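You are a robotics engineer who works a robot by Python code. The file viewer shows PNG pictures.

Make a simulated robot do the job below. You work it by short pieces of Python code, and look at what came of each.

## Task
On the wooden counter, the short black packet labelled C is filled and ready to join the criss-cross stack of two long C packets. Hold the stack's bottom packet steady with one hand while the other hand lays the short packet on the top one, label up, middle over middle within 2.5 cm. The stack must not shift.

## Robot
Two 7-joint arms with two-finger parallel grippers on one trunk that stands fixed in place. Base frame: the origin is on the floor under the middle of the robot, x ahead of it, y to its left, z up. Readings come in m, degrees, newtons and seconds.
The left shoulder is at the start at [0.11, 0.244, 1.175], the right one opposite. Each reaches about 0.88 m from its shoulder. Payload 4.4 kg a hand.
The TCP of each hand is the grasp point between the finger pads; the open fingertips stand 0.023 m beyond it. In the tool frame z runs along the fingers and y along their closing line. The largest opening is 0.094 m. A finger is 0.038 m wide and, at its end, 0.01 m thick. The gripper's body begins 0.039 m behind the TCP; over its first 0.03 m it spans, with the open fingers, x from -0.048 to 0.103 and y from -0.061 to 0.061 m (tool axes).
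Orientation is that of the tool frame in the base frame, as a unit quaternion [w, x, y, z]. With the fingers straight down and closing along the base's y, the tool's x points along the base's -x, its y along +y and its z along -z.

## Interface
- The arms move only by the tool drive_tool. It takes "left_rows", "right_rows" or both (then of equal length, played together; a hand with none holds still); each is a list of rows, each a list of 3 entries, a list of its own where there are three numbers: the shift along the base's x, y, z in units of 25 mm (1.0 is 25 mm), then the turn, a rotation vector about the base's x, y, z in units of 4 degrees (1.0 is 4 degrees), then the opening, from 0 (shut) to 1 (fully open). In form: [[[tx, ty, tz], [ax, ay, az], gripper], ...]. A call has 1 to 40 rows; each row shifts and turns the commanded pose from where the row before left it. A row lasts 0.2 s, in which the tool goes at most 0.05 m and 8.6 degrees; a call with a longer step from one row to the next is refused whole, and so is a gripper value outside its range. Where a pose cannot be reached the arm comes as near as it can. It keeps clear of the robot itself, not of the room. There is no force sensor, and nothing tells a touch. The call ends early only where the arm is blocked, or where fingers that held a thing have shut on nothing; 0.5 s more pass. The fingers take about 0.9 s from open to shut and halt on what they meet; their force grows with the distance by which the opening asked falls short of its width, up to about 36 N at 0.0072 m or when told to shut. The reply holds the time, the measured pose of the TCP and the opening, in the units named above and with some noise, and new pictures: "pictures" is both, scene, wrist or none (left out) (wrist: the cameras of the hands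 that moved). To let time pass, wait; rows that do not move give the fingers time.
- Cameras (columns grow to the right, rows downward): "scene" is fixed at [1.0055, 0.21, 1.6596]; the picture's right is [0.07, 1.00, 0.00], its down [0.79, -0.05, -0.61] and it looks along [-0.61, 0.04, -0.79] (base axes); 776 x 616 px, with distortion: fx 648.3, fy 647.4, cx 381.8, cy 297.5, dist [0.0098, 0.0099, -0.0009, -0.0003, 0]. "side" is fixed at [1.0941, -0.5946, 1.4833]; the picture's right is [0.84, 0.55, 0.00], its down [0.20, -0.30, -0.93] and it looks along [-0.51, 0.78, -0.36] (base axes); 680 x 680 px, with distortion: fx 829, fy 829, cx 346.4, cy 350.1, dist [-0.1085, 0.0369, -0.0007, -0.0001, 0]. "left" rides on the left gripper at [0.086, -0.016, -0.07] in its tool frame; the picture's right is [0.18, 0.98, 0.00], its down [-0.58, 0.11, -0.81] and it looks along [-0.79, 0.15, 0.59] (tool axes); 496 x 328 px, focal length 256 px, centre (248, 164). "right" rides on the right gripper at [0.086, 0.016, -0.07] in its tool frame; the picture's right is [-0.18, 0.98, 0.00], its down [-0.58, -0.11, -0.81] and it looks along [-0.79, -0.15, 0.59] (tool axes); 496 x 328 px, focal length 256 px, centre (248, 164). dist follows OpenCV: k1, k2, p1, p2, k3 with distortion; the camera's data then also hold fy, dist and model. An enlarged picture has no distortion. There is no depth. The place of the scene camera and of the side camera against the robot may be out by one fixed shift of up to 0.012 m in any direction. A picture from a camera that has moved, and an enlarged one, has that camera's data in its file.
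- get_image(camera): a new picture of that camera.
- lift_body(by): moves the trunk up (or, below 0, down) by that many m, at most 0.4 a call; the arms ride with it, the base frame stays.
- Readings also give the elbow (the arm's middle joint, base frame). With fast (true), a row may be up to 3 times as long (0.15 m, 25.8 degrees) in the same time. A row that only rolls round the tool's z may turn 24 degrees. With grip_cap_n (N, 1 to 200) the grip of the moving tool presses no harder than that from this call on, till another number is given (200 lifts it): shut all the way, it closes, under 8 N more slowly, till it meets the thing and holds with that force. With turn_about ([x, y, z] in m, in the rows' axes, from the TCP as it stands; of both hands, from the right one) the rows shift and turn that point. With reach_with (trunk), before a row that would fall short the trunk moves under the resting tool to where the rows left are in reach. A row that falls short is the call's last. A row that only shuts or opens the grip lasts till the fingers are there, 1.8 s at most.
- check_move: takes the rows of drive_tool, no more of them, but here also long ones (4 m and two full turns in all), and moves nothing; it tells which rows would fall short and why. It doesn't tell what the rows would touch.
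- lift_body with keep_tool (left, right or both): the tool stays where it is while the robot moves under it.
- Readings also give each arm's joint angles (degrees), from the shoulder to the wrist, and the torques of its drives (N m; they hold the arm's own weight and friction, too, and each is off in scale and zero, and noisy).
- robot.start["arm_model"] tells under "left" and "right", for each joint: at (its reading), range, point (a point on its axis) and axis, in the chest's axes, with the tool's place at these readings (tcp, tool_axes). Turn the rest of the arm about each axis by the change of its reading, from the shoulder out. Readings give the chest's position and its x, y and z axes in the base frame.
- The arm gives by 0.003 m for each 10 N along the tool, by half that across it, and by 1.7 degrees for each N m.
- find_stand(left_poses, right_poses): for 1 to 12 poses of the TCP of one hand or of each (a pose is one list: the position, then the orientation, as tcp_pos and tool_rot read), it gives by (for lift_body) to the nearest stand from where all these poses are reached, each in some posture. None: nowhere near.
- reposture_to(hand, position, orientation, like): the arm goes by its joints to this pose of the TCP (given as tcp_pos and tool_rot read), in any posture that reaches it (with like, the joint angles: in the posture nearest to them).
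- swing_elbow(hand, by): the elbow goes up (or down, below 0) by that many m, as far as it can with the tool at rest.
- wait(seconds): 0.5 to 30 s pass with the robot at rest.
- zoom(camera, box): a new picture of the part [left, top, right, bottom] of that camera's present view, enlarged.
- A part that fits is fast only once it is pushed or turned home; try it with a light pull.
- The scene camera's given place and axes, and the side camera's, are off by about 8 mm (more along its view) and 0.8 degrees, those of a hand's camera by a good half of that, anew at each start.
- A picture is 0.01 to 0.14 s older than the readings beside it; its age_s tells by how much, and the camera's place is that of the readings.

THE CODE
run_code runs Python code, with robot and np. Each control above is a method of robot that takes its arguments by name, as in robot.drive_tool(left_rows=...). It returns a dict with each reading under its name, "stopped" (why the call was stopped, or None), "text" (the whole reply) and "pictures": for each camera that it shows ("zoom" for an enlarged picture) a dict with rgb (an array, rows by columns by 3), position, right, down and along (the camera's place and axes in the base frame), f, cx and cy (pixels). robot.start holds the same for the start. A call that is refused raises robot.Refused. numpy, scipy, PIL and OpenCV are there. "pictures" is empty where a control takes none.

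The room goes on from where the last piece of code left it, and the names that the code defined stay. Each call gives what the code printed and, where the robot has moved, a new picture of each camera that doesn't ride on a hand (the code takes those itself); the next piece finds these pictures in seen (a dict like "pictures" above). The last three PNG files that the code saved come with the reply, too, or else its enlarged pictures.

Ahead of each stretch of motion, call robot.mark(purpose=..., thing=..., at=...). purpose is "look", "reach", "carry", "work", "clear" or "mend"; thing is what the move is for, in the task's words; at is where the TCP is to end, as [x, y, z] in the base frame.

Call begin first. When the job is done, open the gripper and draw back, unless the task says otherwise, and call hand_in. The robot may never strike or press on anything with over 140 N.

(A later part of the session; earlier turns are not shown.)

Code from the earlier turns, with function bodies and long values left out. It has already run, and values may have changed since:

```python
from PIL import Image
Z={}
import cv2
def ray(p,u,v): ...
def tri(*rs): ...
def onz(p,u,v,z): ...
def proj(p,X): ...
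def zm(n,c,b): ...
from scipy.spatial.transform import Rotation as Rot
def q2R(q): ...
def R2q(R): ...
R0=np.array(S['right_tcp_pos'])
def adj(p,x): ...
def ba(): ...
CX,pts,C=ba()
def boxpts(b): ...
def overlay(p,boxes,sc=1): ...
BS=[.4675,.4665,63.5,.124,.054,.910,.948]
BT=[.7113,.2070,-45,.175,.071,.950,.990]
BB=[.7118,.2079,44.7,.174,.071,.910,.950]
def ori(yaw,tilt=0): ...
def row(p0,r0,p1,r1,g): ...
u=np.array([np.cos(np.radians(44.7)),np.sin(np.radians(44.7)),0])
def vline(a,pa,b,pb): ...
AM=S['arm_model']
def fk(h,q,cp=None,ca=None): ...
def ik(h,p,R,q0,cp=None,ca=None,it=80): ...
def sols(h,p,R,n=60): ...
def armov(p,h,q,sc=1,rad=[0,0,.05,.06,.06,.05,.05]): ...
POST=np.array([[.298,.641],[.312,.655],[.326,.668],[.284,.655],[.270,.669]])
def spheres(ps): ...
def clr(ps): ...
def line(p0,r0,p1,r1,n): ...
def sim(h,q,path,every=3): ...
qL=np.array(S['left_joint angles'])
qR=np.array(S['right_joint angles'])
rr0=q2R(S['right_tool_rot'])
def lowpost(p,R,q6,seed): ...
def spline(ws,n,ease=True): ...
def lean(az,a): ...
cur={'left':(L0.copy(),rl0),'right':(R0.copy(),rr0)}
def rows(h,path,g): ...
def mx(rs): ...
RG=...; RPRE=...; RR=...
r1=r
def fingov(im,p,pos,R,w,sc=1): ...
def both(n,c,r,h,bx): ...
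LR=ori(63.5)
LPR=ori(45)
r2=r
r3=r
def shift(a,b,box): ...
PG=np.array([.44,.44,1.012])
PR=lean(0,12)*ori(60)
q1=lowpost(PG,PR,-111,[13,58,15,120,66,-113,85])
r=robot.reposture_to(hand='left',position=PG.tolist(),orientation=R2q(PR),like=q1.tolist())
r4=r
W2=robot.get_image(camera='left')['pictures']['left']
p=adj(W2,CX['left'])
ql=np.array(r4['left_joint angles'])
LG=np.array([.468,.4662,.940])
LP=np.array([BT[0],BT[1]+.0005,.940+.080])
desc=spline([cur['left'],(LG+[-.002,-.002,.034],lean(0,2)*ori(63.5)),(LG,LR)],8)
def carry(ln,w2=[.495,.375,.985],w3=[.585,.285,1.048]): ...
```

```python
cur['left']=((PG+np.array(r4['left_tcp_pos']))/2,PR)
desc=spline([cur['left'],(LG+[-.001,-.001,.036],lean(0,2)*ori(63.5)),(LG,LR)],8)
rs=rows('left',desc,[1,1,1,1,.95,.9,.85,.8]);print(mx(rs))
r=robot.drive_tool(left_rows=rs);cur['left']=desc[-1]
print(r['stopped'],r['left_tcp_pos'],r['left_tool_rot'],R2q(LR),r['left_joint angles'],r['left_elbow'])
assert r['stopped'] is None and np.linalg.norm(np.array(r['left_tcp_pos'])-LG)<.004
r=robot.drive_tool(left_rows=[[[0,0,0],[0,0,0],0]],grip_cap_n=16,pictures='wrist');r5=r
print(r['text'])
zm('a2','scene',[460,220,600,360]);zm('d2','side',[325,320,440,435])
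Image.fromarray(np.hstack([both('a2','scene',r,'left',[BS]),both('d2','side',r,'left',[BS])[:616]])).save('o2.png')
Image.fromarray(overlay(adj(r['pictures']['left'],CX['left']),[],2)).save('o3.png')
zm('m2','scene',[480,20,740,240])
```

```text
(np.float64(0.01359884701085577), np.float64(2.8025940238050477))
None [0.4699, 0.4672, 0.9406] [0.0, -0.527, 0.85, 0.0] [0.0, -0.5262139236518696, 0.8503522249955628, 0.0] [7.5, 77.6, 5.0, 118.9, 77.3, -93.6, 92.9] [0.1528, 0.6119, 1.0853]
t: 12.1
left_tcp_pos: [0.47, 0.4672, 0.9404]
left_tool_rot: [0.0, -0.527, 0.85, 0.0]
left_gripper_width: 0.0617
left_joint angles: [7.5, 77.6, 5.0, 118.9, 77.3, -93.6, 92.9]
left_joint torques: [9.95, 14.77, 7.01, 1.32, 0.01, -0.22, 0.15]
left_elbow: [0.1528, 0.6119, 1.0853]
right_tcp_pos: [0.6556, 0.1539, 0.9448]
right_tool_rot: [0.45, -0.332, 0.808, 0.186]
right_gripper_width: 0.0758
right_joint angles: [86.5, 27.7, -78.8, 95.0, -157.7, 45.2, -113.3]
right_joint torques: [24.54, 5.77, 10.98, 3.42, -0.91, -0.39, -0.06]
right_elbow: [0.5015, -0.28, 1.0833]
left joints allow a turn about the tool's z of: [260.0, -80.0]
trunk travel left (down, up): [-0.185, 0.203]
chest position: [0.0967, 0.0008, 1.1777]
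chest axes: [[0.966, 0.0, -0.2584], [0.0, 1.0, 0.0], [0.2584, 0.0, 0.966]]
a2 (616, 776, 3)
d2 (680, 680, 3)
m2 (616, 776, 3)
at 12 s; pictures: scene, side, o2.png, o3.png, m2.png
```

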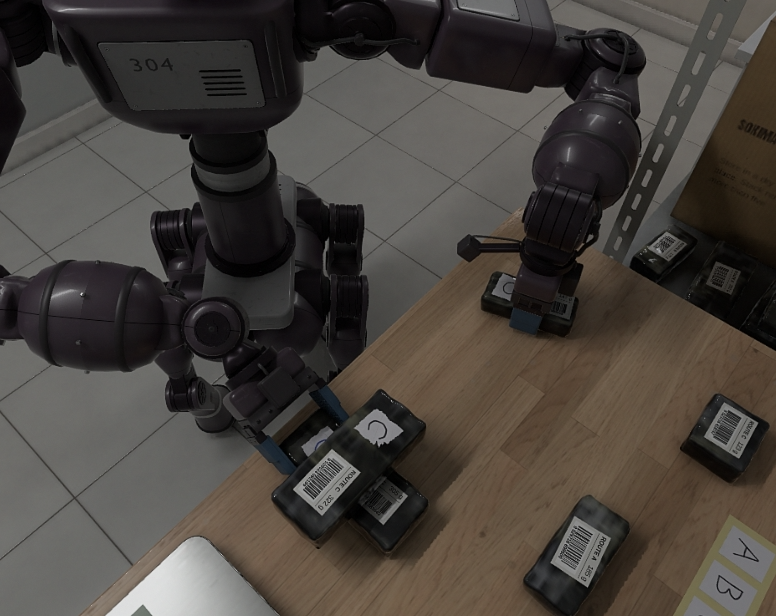

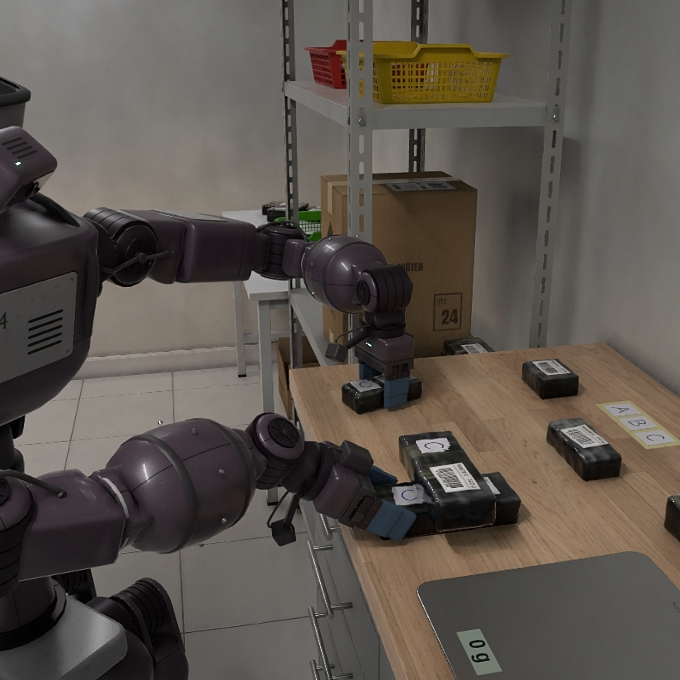

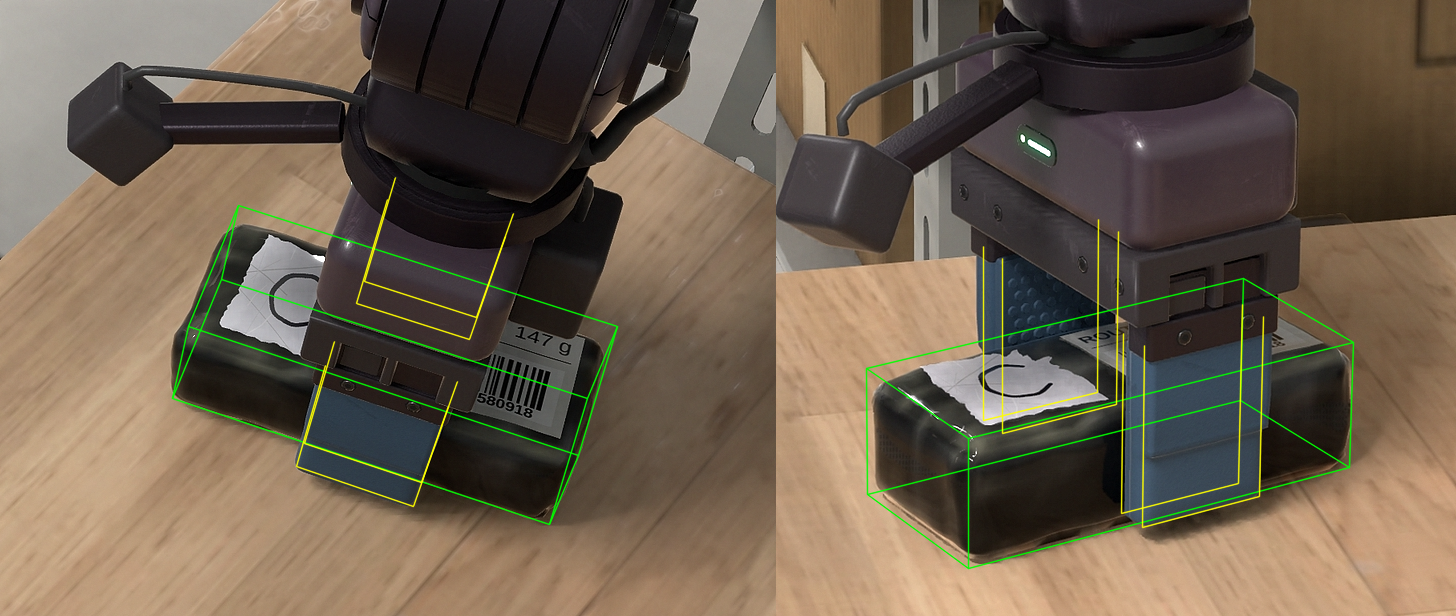

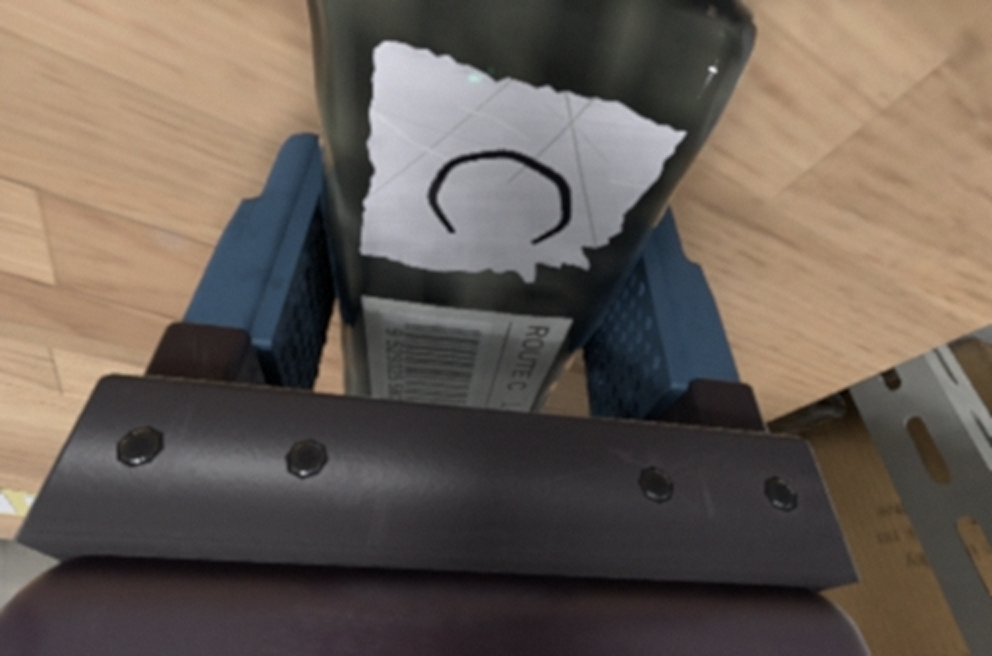

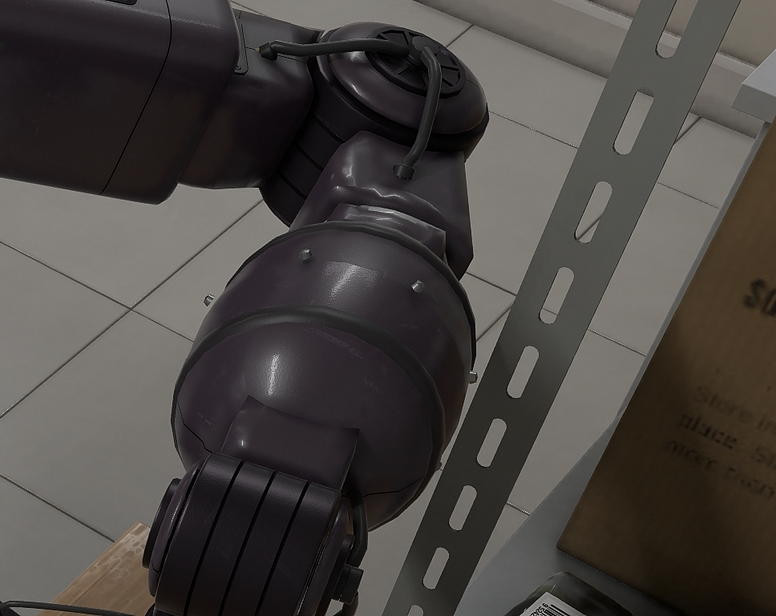

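```python
g=robot.get_image(camera='left');print(g['text'])
zm('g2','left',[110,40,250,210]);zm('g3','left',[250,60,390,230])
def simw(h,q,path,start,w,k,tgt,sub=2,pw=1):
    q=np.array(q,float);lo,hi=np.array(AM[h]['range']).T;Wi=np.diag(1/np.array(w,float));out=[]
    prev=start
    for P1 in path:
        for p,R in line(*prev,*P1,sub):
            for it in range(4):
                x,M,ps,ax=fk(h,q)
                e=np.r_[p-x,.3*Rot.from_matrix(R.as_matrix()@M.T).as_rotvec()]
                J=np.r_[np.cross(ax,x-ps).T,.3*ax.T]
                Jp=Wi@J.T@np.linalg.inv(J@Wi@J.T+1e-6*np.eye(6))
                d=np.degrees(Jp@e)
                if it==0:
                    if isinstance(tgt,str):
                        z=((lo+hi)/2-q)/((hi-lo)/2);gr=np.sign(z)*np.abs(z)**pw*100 if tgt=='n' else (lo+hi)/2-q
                    else: gr=tgt[h]-q
                    d+=k*(np.eye(7)-Jp@J)@gr
                q=q+d
        prev=P1;out.append((q.copy(),fk(h,q)[2]))
    return out
pa=spline([(R0,rr0),(RPRE-.05*RR.as_matrix()[:,2]+[0,0,.03],ori(38,49)),(RPRE,RR)],15)
pb=spline([(RPRE,RR),(RG,RR)],6)
D=[('right',qR,pa,(R0,rr0),r1),('right',r1['right_joint angles'],pb,(RPRE,RR),r2),('left',ql,desc,(PG,PR),r5)]
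print('real',[round(fk(h,r[h+'_joint angles'])[2][3][2],3) for h,q,p,s,r in D])
st={'left':qL,'right':qR}
for nm,w,k,tg,pw in [('plain',[1]*7,0,'c',1),('wrist cheap',[1,1,1,1,.2,.2,.2],0,'c',1),('wrist free',[1,1,1,1,.01,.01,.01],0,'c',1),('graded',[8,4,2,2,1,1,1],0,'c',1)]+[(t if isinstance(t,str) else 'start',[1]*7,k,t,pw) for t,pw in[('c',1),('n',1),('n',3),(st,1)] for k in(.005,.02,.05)]:
    print(nm,k,pw,[round(simw(h,q,p,s,w,k,tg,pw=pw)[-1][1][3][2],3) for h,q,p,s,r in D])
```

```text
taken
g2 (328, 496, 3)
g3 (328, 496, 3)
real [np.float64(1.103), np.float64(1.085), np.float64(1.088)]
plain 0 1 [np.float64(1.069), np.float64(1.086), np.float64(1.026)]
wrist cheap 0 1 [np.float64(1.073), np.float64(1.087), np.float64(1.02)]
wrist free 0 1 [np.float64(1.074), np.float64(1.087), np.float64(1.017)]
graded 0 1 [np.float64(1.145), np.float64(1.088), np.float64(1.038)]
c 0.005 1 [np.float64(1.084), np.float64(1.088), np.float64(1.029)]
c 0.02 1 [np.float64(1.112), np.float64(1.094), np.float64(1.039)]
c 0.05 1 [np.float64(1.132), np.float64(1.102), np.float64(1.058)]
n 0.005 1 [np.float64(1.08), np.float64(1.087), np.float64(1.031)]
n 0.02 1 [np.float64(1.103), np.float64(1.088), np.float64(1.048)]
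n 0.05 1 [np.float64(1.121), np.float64(1.091), np.float64(1.077)]
n 0.005 3 [np.float64(1.08), np.float64(1.087), np.float64(1.037)]
n 0.02 3 [np.float64(1.106), np.float64(1.089), np.float64(1.068)]
n 0.05 3 [np.float64(1.131), np.float64(1.092), np.float64(1.118)]
start 0.005 1 [np.float64(1.072), np.float64(1.086), np.float64(1.027)]
start 0.02 1 [np.float64(1.079), np.float64(1.086), np.float64(1.031)]
start 0.05 1 [np.float64(1.088), np.float64(1.086), np.float64(1.036)]
at 12 s; pictures: g2.png, g3.png
```

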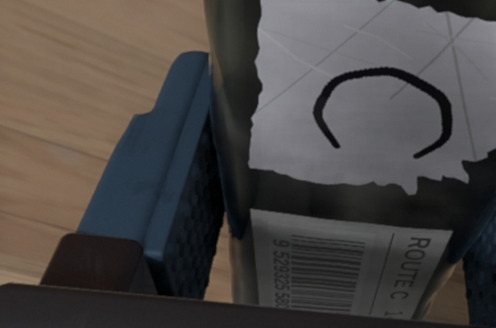

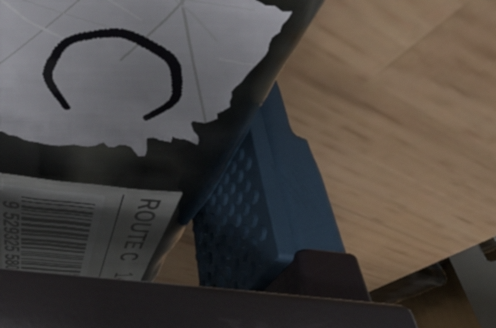

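```python
q5=np.array(r5['left_joint angles']);LGm=np.array(r5['left_tcp_pos'])
def spheres(ps):
    f=ps[5]-ps[4];f/=np.linalg.norm(f);a=ps[2]-ps[3];a/=np.linalg.norm(a)
    return [(ps[3],.055),(ps[3]+.12*a,.06),(ps[4]-.07*f,.042),(ps[4]-.035*f,.046),(ps[4],.048),(ps[4]+.04*f,.06),(ps[4]+.1*f,.076),(ps[4]+.14*f,.065),(ps[5],.05)]
print('now',clr(fk('left',q5)[2]))
Image.fromarray(armov(adj(Z['m2'],CX['scene']),'left',q5)).save('o1.png')
LP=np.array([BT[0]+.0005,BT[1]+.0015,LGm[2]+.080])
def carry(l1,l2,az,w2,w3,n=16):
    return spline([(LGm,LR),(LGm+[.004,-.012,.022],lean(az,4)*LR),(w2,lean(az,l1)*ori(56)),(w3,lean(az,l2)*ori(48)),(LP+[0,0,.028],LPR)],n)
def boxd(X,b):
    cx,cy,ang,l,w,z0,z1=b;c,s=np.cos(np.radians(ang)),np.sin(np.radians(ang));d=X-[cx,cy,(z0+z1)/2]
    d=np.abs(np.c_[d[:,0]*c+d[:,1]*s,-d[:,0]*s+d[:,1]*c,d[:,2]])-[l/2,w/2,(z1-z0)/2]
    return np.linalg.norm(np.maximum(d,0),axis=1).min()
PK=np.array([[a,b,c] for a in np.linspace(-.063,.063,7) for b in(-.03,0,.03) for c in(-.008,.031)]+[[a,b,.023] for a in(-.019,.019) for b in(-.043,.043)])
LH=np.array([[a,b,c] for a in(-.048,0,.05,.103) for b in(-.05,0,.05) for c in(-.05,-.09)])
RHp=RG+RR.apply(np.array([[a,b,c] for a in(-.048,0) for b in np.linspace(-.06,.06,7) for c in np.linspace(-.04,-.21,10)]))
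def env(path):
    a=b=c=9
    for i,(p,R) in enumerate(path):
        X=p+R.apply(PK);Y=np.r_[X,p+R.apply(LH)]
        if i>1:a=min(a,X[:,2].min()-.91)
        b=min(b,boxd(X,BT));c=min(c,np.linalg.norm(Y[:,None]-RHp[None],axis=2).min())
    return np.round([a,b,c],3)
H=[(0,1),(.05,1),(.03,3),(.05,3)]
def ev(path,q=q5):
    return [round(min(clr(ps) for _,ps in simw('left',q,path[:11],(LGm,LR),[1]*7,k,'n',pw=pw)),3) for k,pw in H]
for l1,l2,az,w2,w3 in [(0,0,-30,[.5,.375,.975],[.585,.285,1.048]),(20,16,-30,[.5,.375,.98],[.585,.285,1.048]),(25,25,-45,[.54,.35,.98],[.6,.28,1.048]),(35,30,-45,[.55,.35,.985],[.61,.28,1.05]),(35,30,-20,[.58,.39,.985],[.66,.31,1.05]),(35,30,-45,[.60,.39,.985],[.68,.32,1.05]),(25,25,-45,[.60,.39,.975],[.68,.32,1.05]),(45,35,-45,[.60,.37,.985],[.68,.30,1.055]),(35,30,-70,[.58,.37,.985],[.66,.31,1.05])]:
    pth=carry(l1,l2,az,w2,w3);print(l1,l2,az,w2,w3,np.array(ev(pth)),env(pth))
```

```text
now 0.01756849814428446
0 0 -30 [0.5, 0.375, 0.975] [0.585, 0.285, 1.048] [0.014 0.01  0.01  0.007] [0.024 0.027 0.013]
20 16 -30 [0.5, 0.375, 0.98] [0.585, 0.285, 1.048] [0.017 0.01  0.01  0.007] [0.023 0.023 0.013]
25 25 -45 [0.54, 0.35, 0.98] [0.6, 0.28, 1.048] [0.019 0.017 0.018 0.014] [0.019 0.02  0.013]
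35 30 -45 [0.55, 0.35, 0.985] [0.61, 0.28, 1.05] [0.019 0.017 0.018 0.016] [0.019 0.02  0.013]
35 30 -20 [0.58, 0.39, 0.985] [0.66, 0.31, 1.05] [0.02  0.019 0.019 0.016] [0.02  0.011 0.025]
35 30 -45 [0.6, 0.39, 0.985] [0.68, 0.32, 1.05] [0.019 0.016 0.017 0.013] [0.019 0.02  0.025]
25 25 -45 [0.6, 0.39, 0.975] [0.68, 0.32, 1.05] [0.017 0.011 0.011 0.008] [0.016 0.021 0.025]
45 35 -45 [0.6, 0.37, 0.985] [0.68, 0.3, 1.055] [0.019 0.018 0.018 0.018] [0.016 0.023 0.025]
35 30 -70 [0.58, 0.37, 0.985] [0.66, 0.31, 1.05] [0.018 0.013 0.014 0.01 ] [0.01  0.019 0.025]
at 12 s; pictures: o1.png
```

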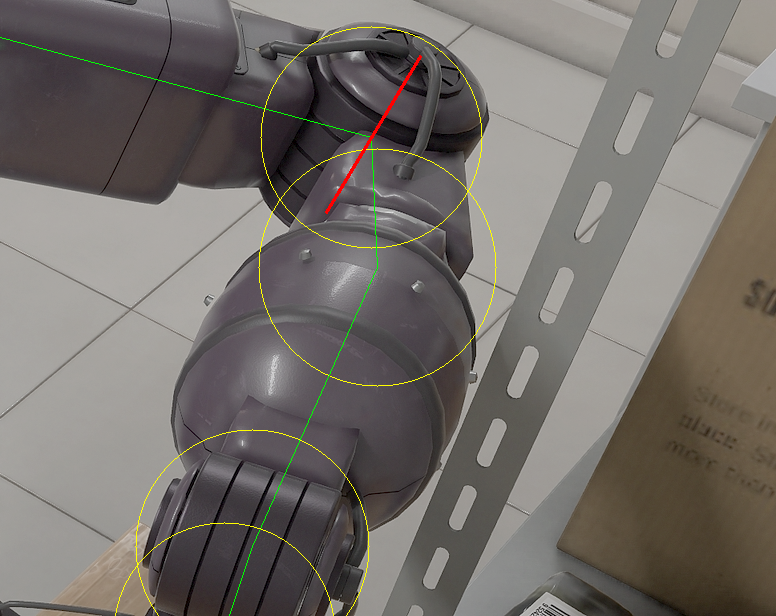

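```python
qs=lowpost(LGm,LR,-110,[13,58,15,120,66,-113,85]);print(qs,fk('left',qs)[2][3],clr(fk('left',qs)[2]))
def carry(l0,l1,l2,az,w2,w3,n=16):
    return spline([(LGm,LR),(LGm+[.006,-.014,.022],lean(az,l0)*LR),(w2,lean(az,l1)*ori(56)),(w3,lean(az,l2)*ori(48)),(LP+[0,0,.028],LPR)],n)
for c in [(0,0,0,-30,[.53,.375,.975],[.63,.30,1.05]),(6,20,18,-25,[.54,.37,.98],[.63,.30,1.05]),(8,30,26,-25,[.55,.36,.985],[.635,.295,1.055]),(8,30,28,-25,[.53,.33,.985],[.62,.27,1.06]),(8,40,35,-25,[.55,.34,.99],[.63,.28,1.06])]:
    pth=carry(*c);print(c,np.array(ev(pth)),np.array(ev(pth,qs)),env(pth))
    for q in(q5,qs):
        o=simw('left',q,pth[:10],(LGm,LR),[1]*7,.04,'n',pw=3)
        print('   ',[int(1000*clr(ps)) for _,ps in o],[int(1000*ps[3][2]) for _,ps in o],[int(qq[5]) for qq,_ in o],int(max(qq[3] for qq,_ in o)))
```

```text
[  11.3989   61.6762   12.6661  119.1435   67.4191 -110.       87.645 ] [0.1578 0.575  0.9957] 0.03893438044026078
(0, 0, 0, -30, [0.53, 0.375, 0.975], [0.63, 0.3, 1.05]) [0.014 0.009 0.009 0.006] [0.038 0.027 0.026 0.017] [0.026 0.027 0.025]
    [17, 16, 12, 10, 7, 9, 13, 29, 54, 80] [1099, 1109, 1112, 1108, 1099, 1093, 1094, 1101, 1110, 1117] [-93, -93, -93, -94, -96, -98, -100, -103, -105, -106] 120
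    [36, 32, 27, 22, 21, 21, 24, 39, 62, 88] [1009, 1023, 1033, 1041, 1046, 1050, 1059, 1072, 1086, 1097] [-109, -108, -107, -106, -106, -106, -107, -108, -109, -110] 120
(6, 20, 18, -25, [0.54, 0.37, 0.98], [0.63, 0.3, 1.05]) [0.019 0.013 0.013 0.01 ] [0.04  0.029 0.032 0.021] [0.021 0.022 0.025]
    [17, 19, 23, 25, 22, 16, 14, 10, 21, 44] [1095, 1100, 1100, 1095, 1088, 1080, 1079, 1084, 1090, 1095] [-91, -88, -86, -82, -80, -80, -82, -86, -89, -92] 124
    [36, 36, 39, 40, 39, 33, 32, 25, 35, 57] [1005, 1012, 1016, 1016, 1015, 1017, 1025, 1039, 1054, 1065] [-107, -104, -100, -96, -93, -91, -92, -94, -96, -97] 124
(8, 30, 26, -25, [0.55, 0.36, 0.985], [0.635, 0.295, 1.055]) [0.019 0.017 0.018 0.014] [0.04  0.036 0.037 0.029] [0.02  0.021 0.025]
    [17, 18, 23, 29, 34, 29, 21, 20, 15, 34] [1094, 1097, 1093, 1085, 1073, 1063, 1060, 1066, 1075, 1082] [-90, -87, -84, -79, -75, -73, -74, -77, -81, -85] 126
    [36, 36, 39, 46, 50, 50, 41, 36, 34, 51] [1003, 1009, 1009, 1005, 998, 994, 998, 1013, 1032, 1047] [-106, -103, -98, -93, -88, -84, -84, -86, -89, -92] 126
(8, 30, 28, -25, [0.53, 0.33, 0.985], [0.62, 0.27, 1.06]) [0.019 0.018 0.018 0.015] [0.04  0.038 0.037 0.031] [0.02  0.027 0.019]
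    [17, 18, 24, 33, 39, 37, 28, 22, 16, 34] [1093, 1096, 1093, 1085, 1073, 1061, 1055, 1060, 1069, 1078] [-90, -87, -84, -79, -76, -74, -75, -78, -82, -85] 131
    [36, 36, 41, 51, 56, 57, 50, 41, 36, 53] [1003, 1008, 1009, 1004, 997, 991, 992, 1005, 1024, 1041] [-106, -103, -98, -94, -89, -86, -85, -87, -90, -92] 131
(8, 40, 35, -25, [0.55, 0.34, 0.99], [0.63, 0.28, 1.06]) [0.019 0.018 0.018 0.017] [0.04  0.038 0.037 0.035] [0.021 0.023 0.025]
    [17, 19, 24, 32, 43, 47, 43, 29, 20, 30] [1094, 1096, 1090, 1077, 1058, 1040, 1031, 1037, 1051, 1063] [-90, -87, -83, -77, -72, -67, -67, -70, -74, -79] 129
    [36, 36, 41, 49, 62, 68, 65, 55, 43, 52] [1003, 1008, 1006, 997, 983, 970, 967, 979, 1001, 1021] [-106, -103, -98, -91, -85, -79, -77, -80, -83, -86] 130
at 12 s; pictures: none, as the robot has not moved
```

```python
CN=[.258+.7071*(.5+.35),.496+.7071*(-.5+.35),-45,1.0,.7,.0,.91]
def cclr(ps): return min(boxd(c[None],CN)-(rr+(.01 if i==0 else 0)) for i,(c,rr) in enumerate(spheres(ps)))
for q6 in(-104,-108):
    qs=lowpost(LGm,LR,q6,[13,58,15,120,66,-113,85]);print(q6,fk('left',qs)[2][3])
    for c in [(6,20,20,-25,[.53,.34,.982],[.625,.28,1.055]),(7,26,25,-25,[.53,.34,.985],[.625,.28,1.056])]:
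        pth=carry(*c);print(c,env(pth))
        for k,pw in [(0,1),(.02,3),(.05,3)]:
            o=simw('left',qs,pth,(LGm,LR),[1]*7,k,'n',pw=pw)
            print('   ',k,'post %.3f counter %.3f'%(min(clr(ps) for _,ps in o),min(cclr(ps) for _,ps in o)),o[-1][1][3])
```

```text
-104 [0.1542 0.591  1.0287]
(6, 20, 20, -25, [0.53, 0.34, 0.982], [0.625, 0.28, 1.055]) [0.022 0.025 0.024]
    0 post 0.030 counter 0.027 [0.4603 0.4031 1.0713]
    0.02 post 0.029 counter 0.057 [0.4599 0.4201 1.0998]
    0.05 post 0.018 counter 0.091 [0.4593 0.4325 1.1296]
(7, 26, 25, -25, [0.53, 0.34, 0.985], [0.625, 0.28, 1.056]) [0.021 0.023 0.024]
    0 post 0.030 counter 0.021 [0.4603 0.4029 1.071 ]
    0.02 post 0.029 counter 0.051 [0.4599 0.4191 1.0977]
    0.05 post 0.023 counter 0.086 [0.4594 0.4312 1.126 ]
-108 [0.1563 0.5808 1.0065]
(6, 20, 20, -25, [0.53, 0.34, 0.982], [0.625, 0.28, 1.055]) [0.022 0.025 0.024]
    0 post 0.037 counter 0.008 [0.4603 0.3967 1.0626]
    0.02 post 0.035 counter 0.041 [0.46   0.4171 1.094 ]
    0.05 post 0.022 counter 0.080 [0.4593 0.4315 1.1268]
(7, 26, 25, -25, [0.53, 0.34, 0.985], [0.625, 0.28, 1.056]) [0.021 0.023 0.024]
    0 post 0.037 counter 0.000 [0.4603 0.3963 1.0622]
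    0.02 post 0.035 counter 0.034 [0.46   0.4159 1.0917]
    0.05 post 0.027 counter 0.073 [0.4594 0.4302 1.123 ]
at 12 s; pictures: none, as the robot has not moved
```

```python
robot.mark(purpose='carry',thing='short black packet labelled C',at=LP.tolist())
r=robot.swing_elbow(hand='left',by=-.065)
print(r['stopped'],r['left_tcp_pos'],r['left_joint angles'],r['left_elbow'],r['left_gripper_width'])
qn=np.array(r['left_joint angles']);cur['left']=(np.array(r['left_tcp_pos']),LR)
pth=carry(7,25,24,-25,[.53,.34,.985],[.625,.28,1.056])
o=simw('left',qn,pth,(LGm,LR),[1]*7,.04,'n',pw=3);mc=min(clr(ps) for _,ps in o)
rs=rows('left',pth,0);ck=robot.check_move(left_rows=rs)['text'];print(mc,mx(rs),ck)
assert mc>.018 and 'every row' in ck and r['left_gripper_width']>.045
r=robot.drive_tool(left_rows=rs,pictures='wrist');cur['left']=pth[-1];r6=r
print(r['text'],pth[-1][0],R2q(LPR))
zm('b6','scene',[250,350,450,550]);zm('e6','side',[355,370,535,550])
Image.fromarray(overlay(adj(r['pictures']['left'],CX['left']),[BT],2)).save('o3.png')
```

```text
None [0.4703, 0.4673, 0.9404] [9.3, 68.7, 9.7, 119.1, 72.1, -102.8, 90.3] [0.1528, 0.5943, 1.0367] 0.0617
0.023375019970141332 (np.float64(0.039951712426836254), np.float64(5.706067001650024)) every row is in reach
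t: 16.3
left_tcp_pos: [0.6786, 0.2407, 1.0542]
left_tool_rot: [0.076, -0.386, 0.915, -0.085]
left_gripper_width: 0.0419
left_joint angles: [66.8, 55.1, -29.5, 101.1, 70.4, -102.0, 93.4]
left_joint torques: [26.33, 8.68, 7.16, 2.15, -0.05, -0.02, 0.13]
left_elbow: [0.4124, 0.4775, 1.0804]
right_tcp_pos: [0.6558, 0.154, 0.9448]
right_tool_rot: [0.45, -0.332, 0.808, 0.186]
right_gripper_width: 0.0758
right_joint angles: [86.4, 27.7, -78.8, 94.9, -157.7, 45.2, -113.3]
right_joint torques: [24.95, 5.78, 10.35, 2.84, -0.45, -0.05, -0.01]
right_elbow: [0.5011, -0.2807, 1.0833]
left joints allow a turn about the tool's z of: [270.0, -80.0]
trunk travel left (down, up): [-0.185, 0.203]
chest position: [0.0969, -0.0006, 1.1781]
chest axes: [[0.9662, -0.0001, -0.2579], [0.0001, 1.0, 0.0001], [0.2579, -0.0001, 0.9662]]
stopped in row 14 (left hand): the held thing left the tool; the commanded pose is now the measured one [0.7118 0.2085 1.0484] [0.0, -0.3826834323650898, 0.9238795325112867, 0.0]
b6 (616, 776, 3)
e6 (680, 680, 3)
at 17 s; pictures: scene, side, b6.png, e6.png, o3.png
```

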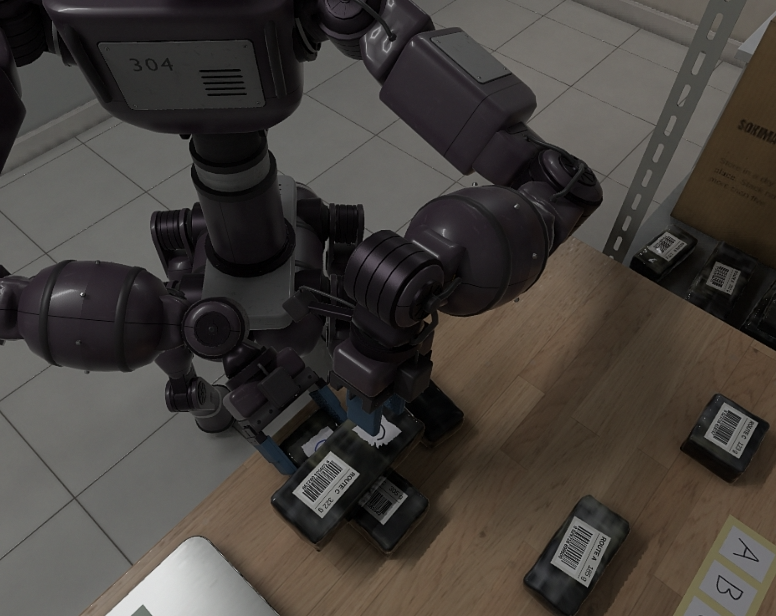

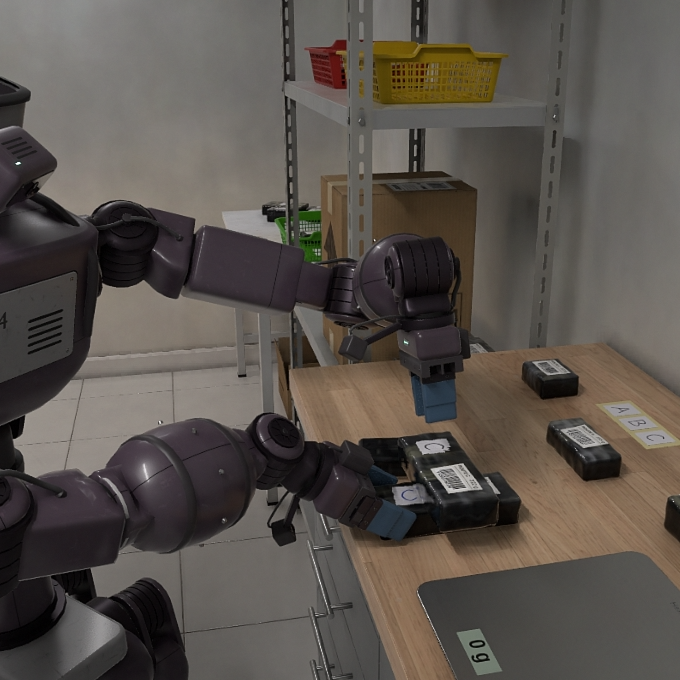

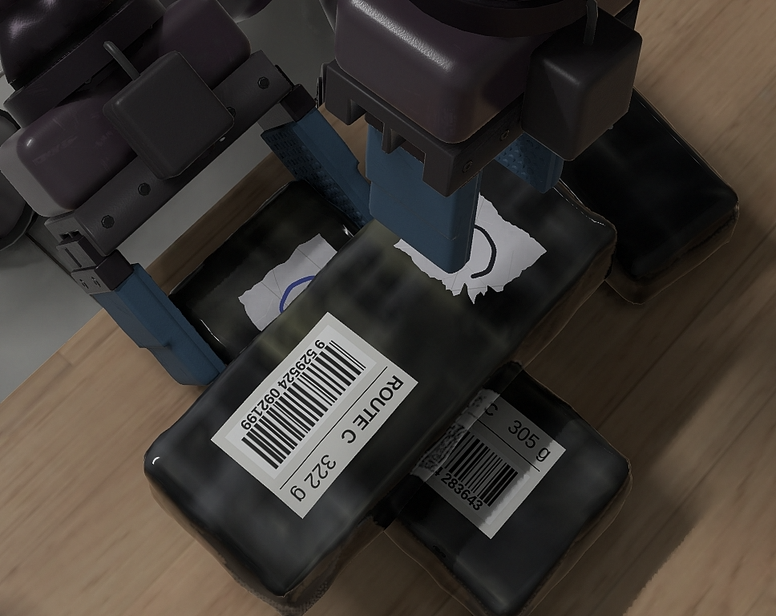

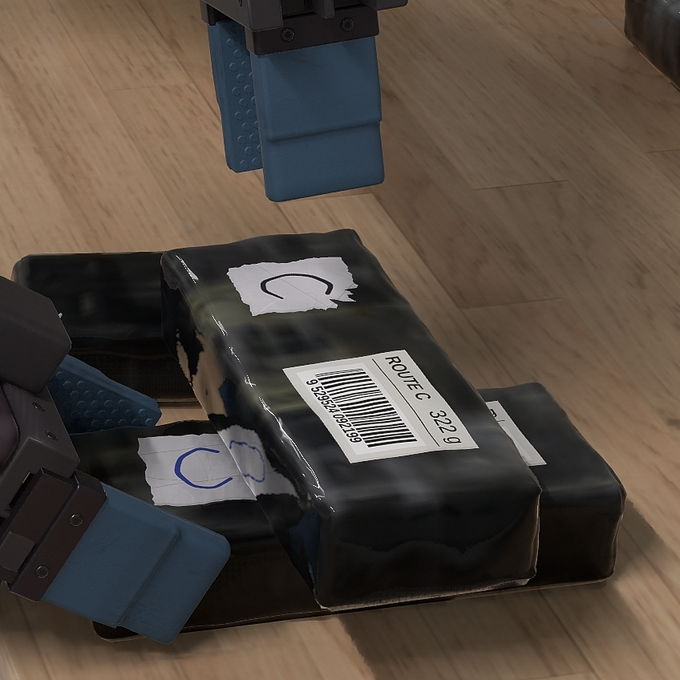

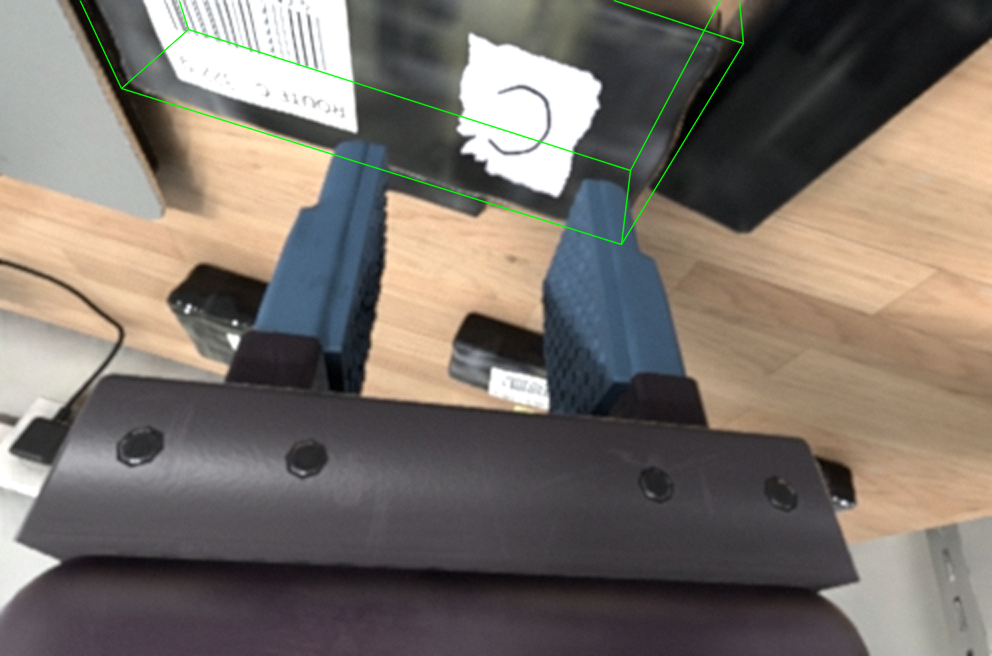

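```python
zm('b7','scene',[250,370,450,570]);zm('e7','side',[355,400,535,580])
print('px of 0.37mm',shift('b','b7',(440,200,520,245)),shift('b','b7',(215,250,420,450)),shift('b','b7',(450,350,570,480)),shift('e','e7',(140,325,215,395)),shift('e','e7',(225,140,360,200)),shift('e','e7',(280,235,470,350)))
zm('b8','scene',[380,360,490,470]);zm('e8','side',[345,415,455,505]);zm('g8','left',[290,0,496,140])
def gam(p,g=.5): return (255*(p['rgb']/255.)**g).astype(np.uint8)
Image.fromarray(gam(Z['b8'])).save('o1.png');Image.fromarray(gam(Z['e8'])).save('o2.png')
WR=robot.get_image(camera='right')['pictures']['right'];WL=robot.get_image(camera='left')['pictures']['left']
Image.fromarray(np.vstack([np.hstack([gam(Z['g8']),gam(WR)]),np.hstack([gam(WL),gam(r3['pictures']['right'])])])).resize((1488,984),Image.LANCZOS).save('o3.png')
```

```text
b7 (616, 776, 3)
e7 (680, 680, 3)
px of 0.37mm (-3, 3, 0.97) (-1, 6, 0.9) (1, 0, 0.98) (0, -2, 0.93) (1, 2, 0.96) (5, 2, 0.88)
b8 (616, 776, 3)
e8 (680, 680, 3)
g8 (328, 496, 3)
at 18 s; pictures: o1.png, o2.png, o3.png
```

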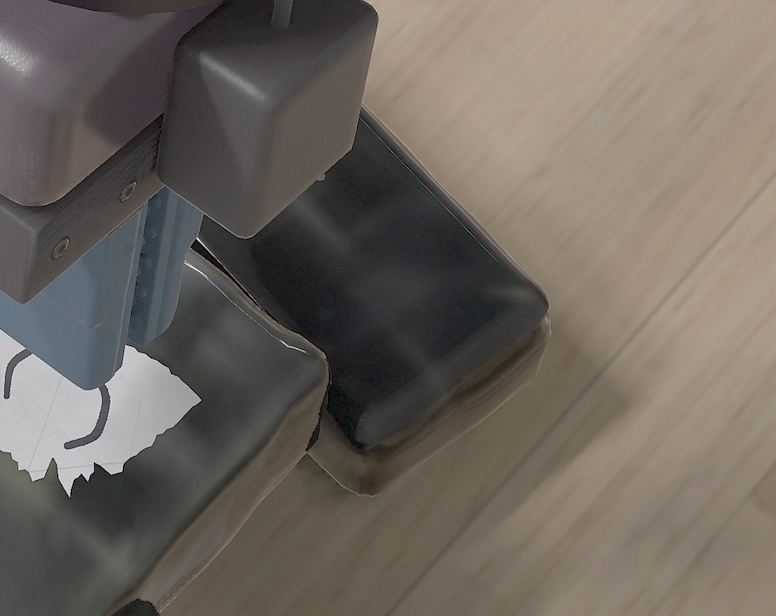

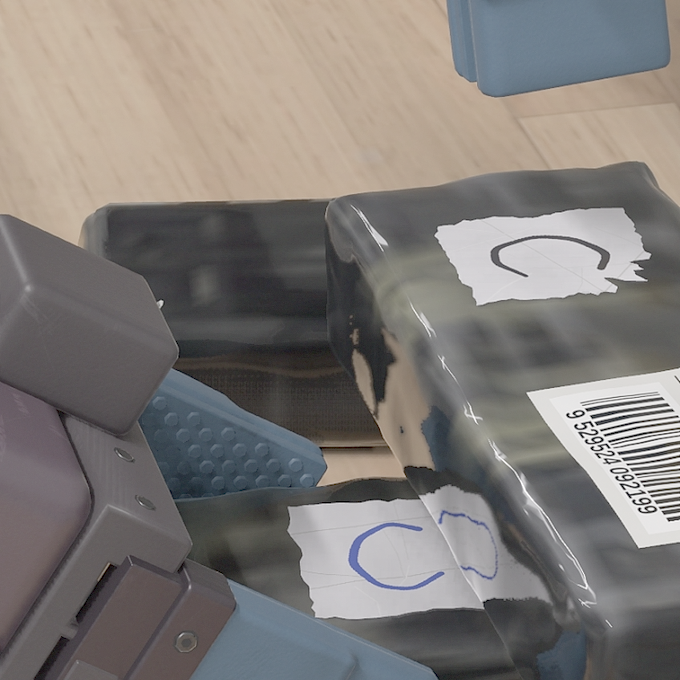

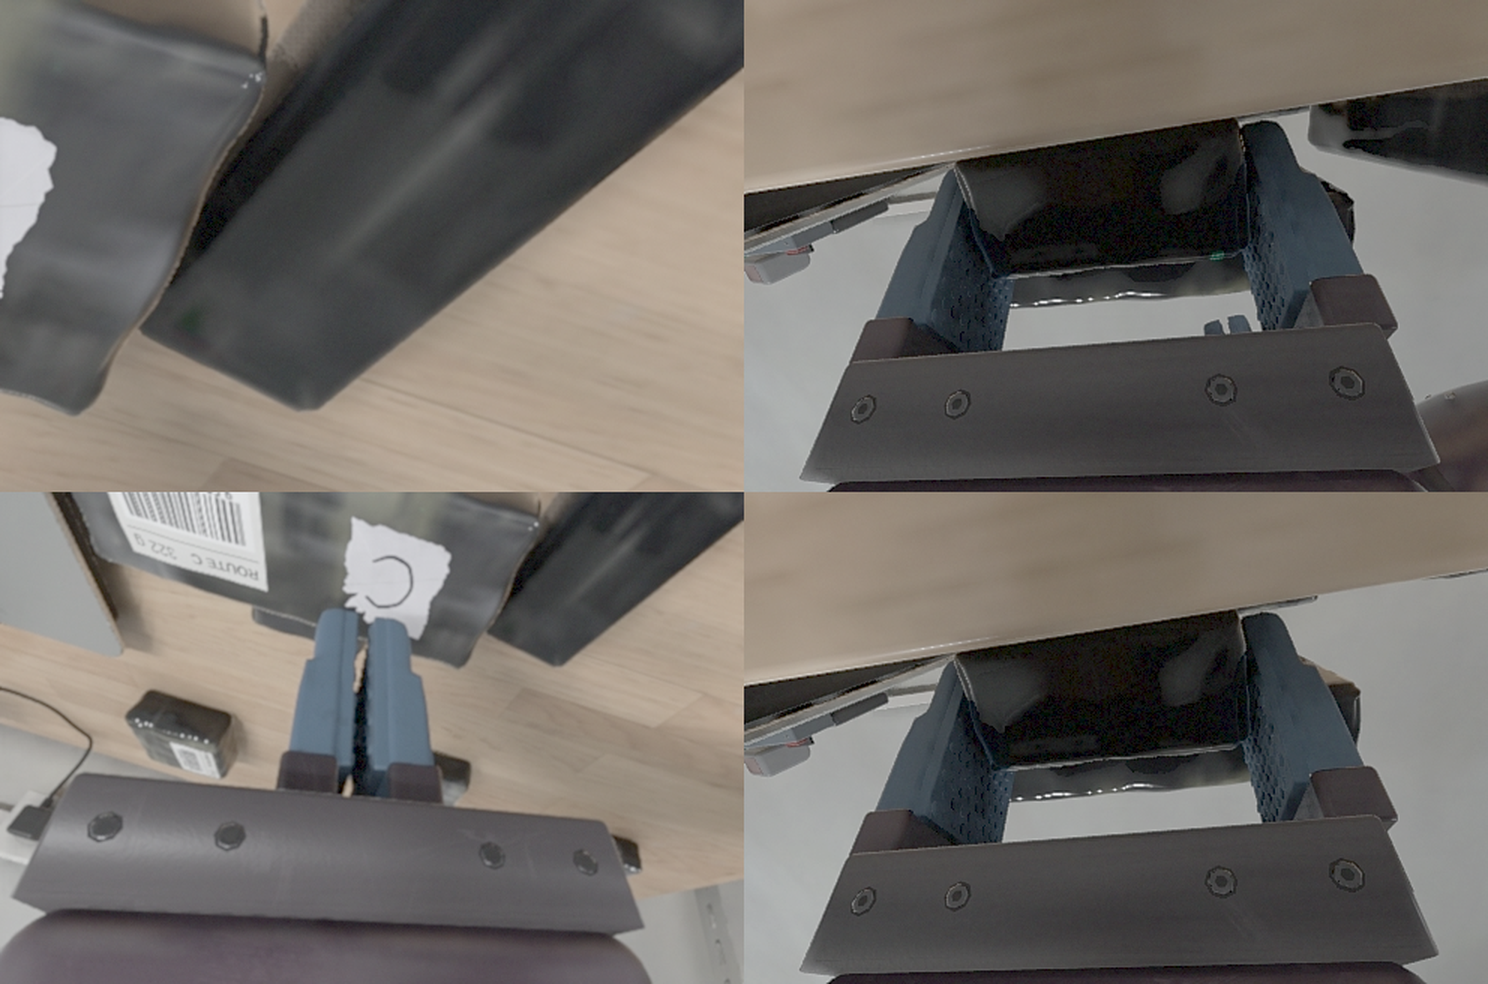

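```python
for n,c in [('b7','scene'),('e7','side'),('b8','scene'),('e8','side'),('g8','left')]: C[n]=adj(Z[n],CX[c])
v=np.array([-u[1],u[0],0]);O=np.array([BB[0],BB[1],0])
sv=lambda X:np.round([(X-O)@u,(X-O)@v,X[2]],4)
for nm,X in [('far L',onz(C['b8'],551,303,.945)),('far R',onz(C['b8'],360,452,.945)),('L side',onz(C['b8'],363,103,.943)),('R side',onz(C['b8'],200,240,.946)),('far R bot',onz(C['b8'],368,497,.912)),('far L bot',onz(C['b8'],538,385,.912)),
 ('near L',onz(C['e8'],95,204,.945)),('Lside',onz(C['e8'],328,199,.946)),('Rbot',onz(C['e8'],325,448,.911)),('Rbot',onz(C['e8'],385,446,.911)),
 ('g farL',onz(C['g8'],207,275,.946)),('g farR',onz(C['g8'],90,220,.946)),('g L',onz(C['g8'],495,48,.946))]:
    print(nm,X,sv(X))
T=[tri(ray(C['b7'],*a),ray(C['e7'],*b))[0] for a,b in [((328,250),(283,254)),((418,320),(404,235)),((304,456),(477,332)),((211,378),(348,348))]]
print([t-pts['t%d'%(i+1)] for i,t in enumerate(T)])
BS2=[.6245,.3025,34,.124,.056,.910,.948]
BT2=[.7130,.2063,-43.7,.175,.071,.950,.990]
def ov2(p,b,sc=1):
    q=dict(p);q['rgb']=(gam(p,.6)/1.5);return overlay(q,b,sc)
Image.fromarray(np.hstack([ov2(C['b8'],[BS2,BT2]),ov2(C['e8'],[BS2,BT2])[:616]])).save('o1.png')
Image.fromarray(np.hstack([ov2(C['b7'],[BT2]),ov2(C['e7'],[BT2])[:616]])).save('o2.png')
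Image.fromarray(ov2(adj(WL,CX['left']),[BS2,BT2],2)).save('o3.png')
```

```text
far L [0.6434 0.3463 0.945 ] [0.0487 0.1465 0.945 ]
far R [0.6757 0.3012 0.945 ] [0.04   0.0917 0.945 ]
L side [0.5903 0.3111 0.943 ] [-0.0138  0.1588  0.943 ]
R side [0.6245 0.2713 0.946 ] [-0.0175  0.1065  0.946 ]
far R bot [0.6712 0.3058 0.912 ] [0.04   0.0981 0.912 ]
far L bot [0.6467 0.3466 0.912 ] [0.0513 0.1444 0.912 ]
near L [0.544  0.2808 0.945 ] [-0.068   0.1698  0.945 ]
Lside [0.5885 0.3096 0.946 ] [-0.0161  0.159   0.946 ]
Rbot [0.6138 0.265  0.911 ] [-0.0294  0.1095  0.911 ]
Rbot [0.6246 0.2729 0.911 ] [-0.0163  0.1076  0.911 ]
g farL [0.6445 0.3465 0.946 ] [0.0496 0.1458 0.946 ]
g farR [0.6733 0.3073 0.946 ] [0.0426 0.0977 0.946 ]
g L [0.5701 0.2957 0.946 ] [-0.039  0.162  0.946]
[array([ 0.0019, -0.001 ,  0.0008]), array([ 0.0013, -0.0004,  0.0006]), array([0.002 , 0.0003, 0.0005]), array([ 0.0022, -0.0002,  0.0005])]
at 18 s; pictures: o1.png, o2.png, o3.png
```

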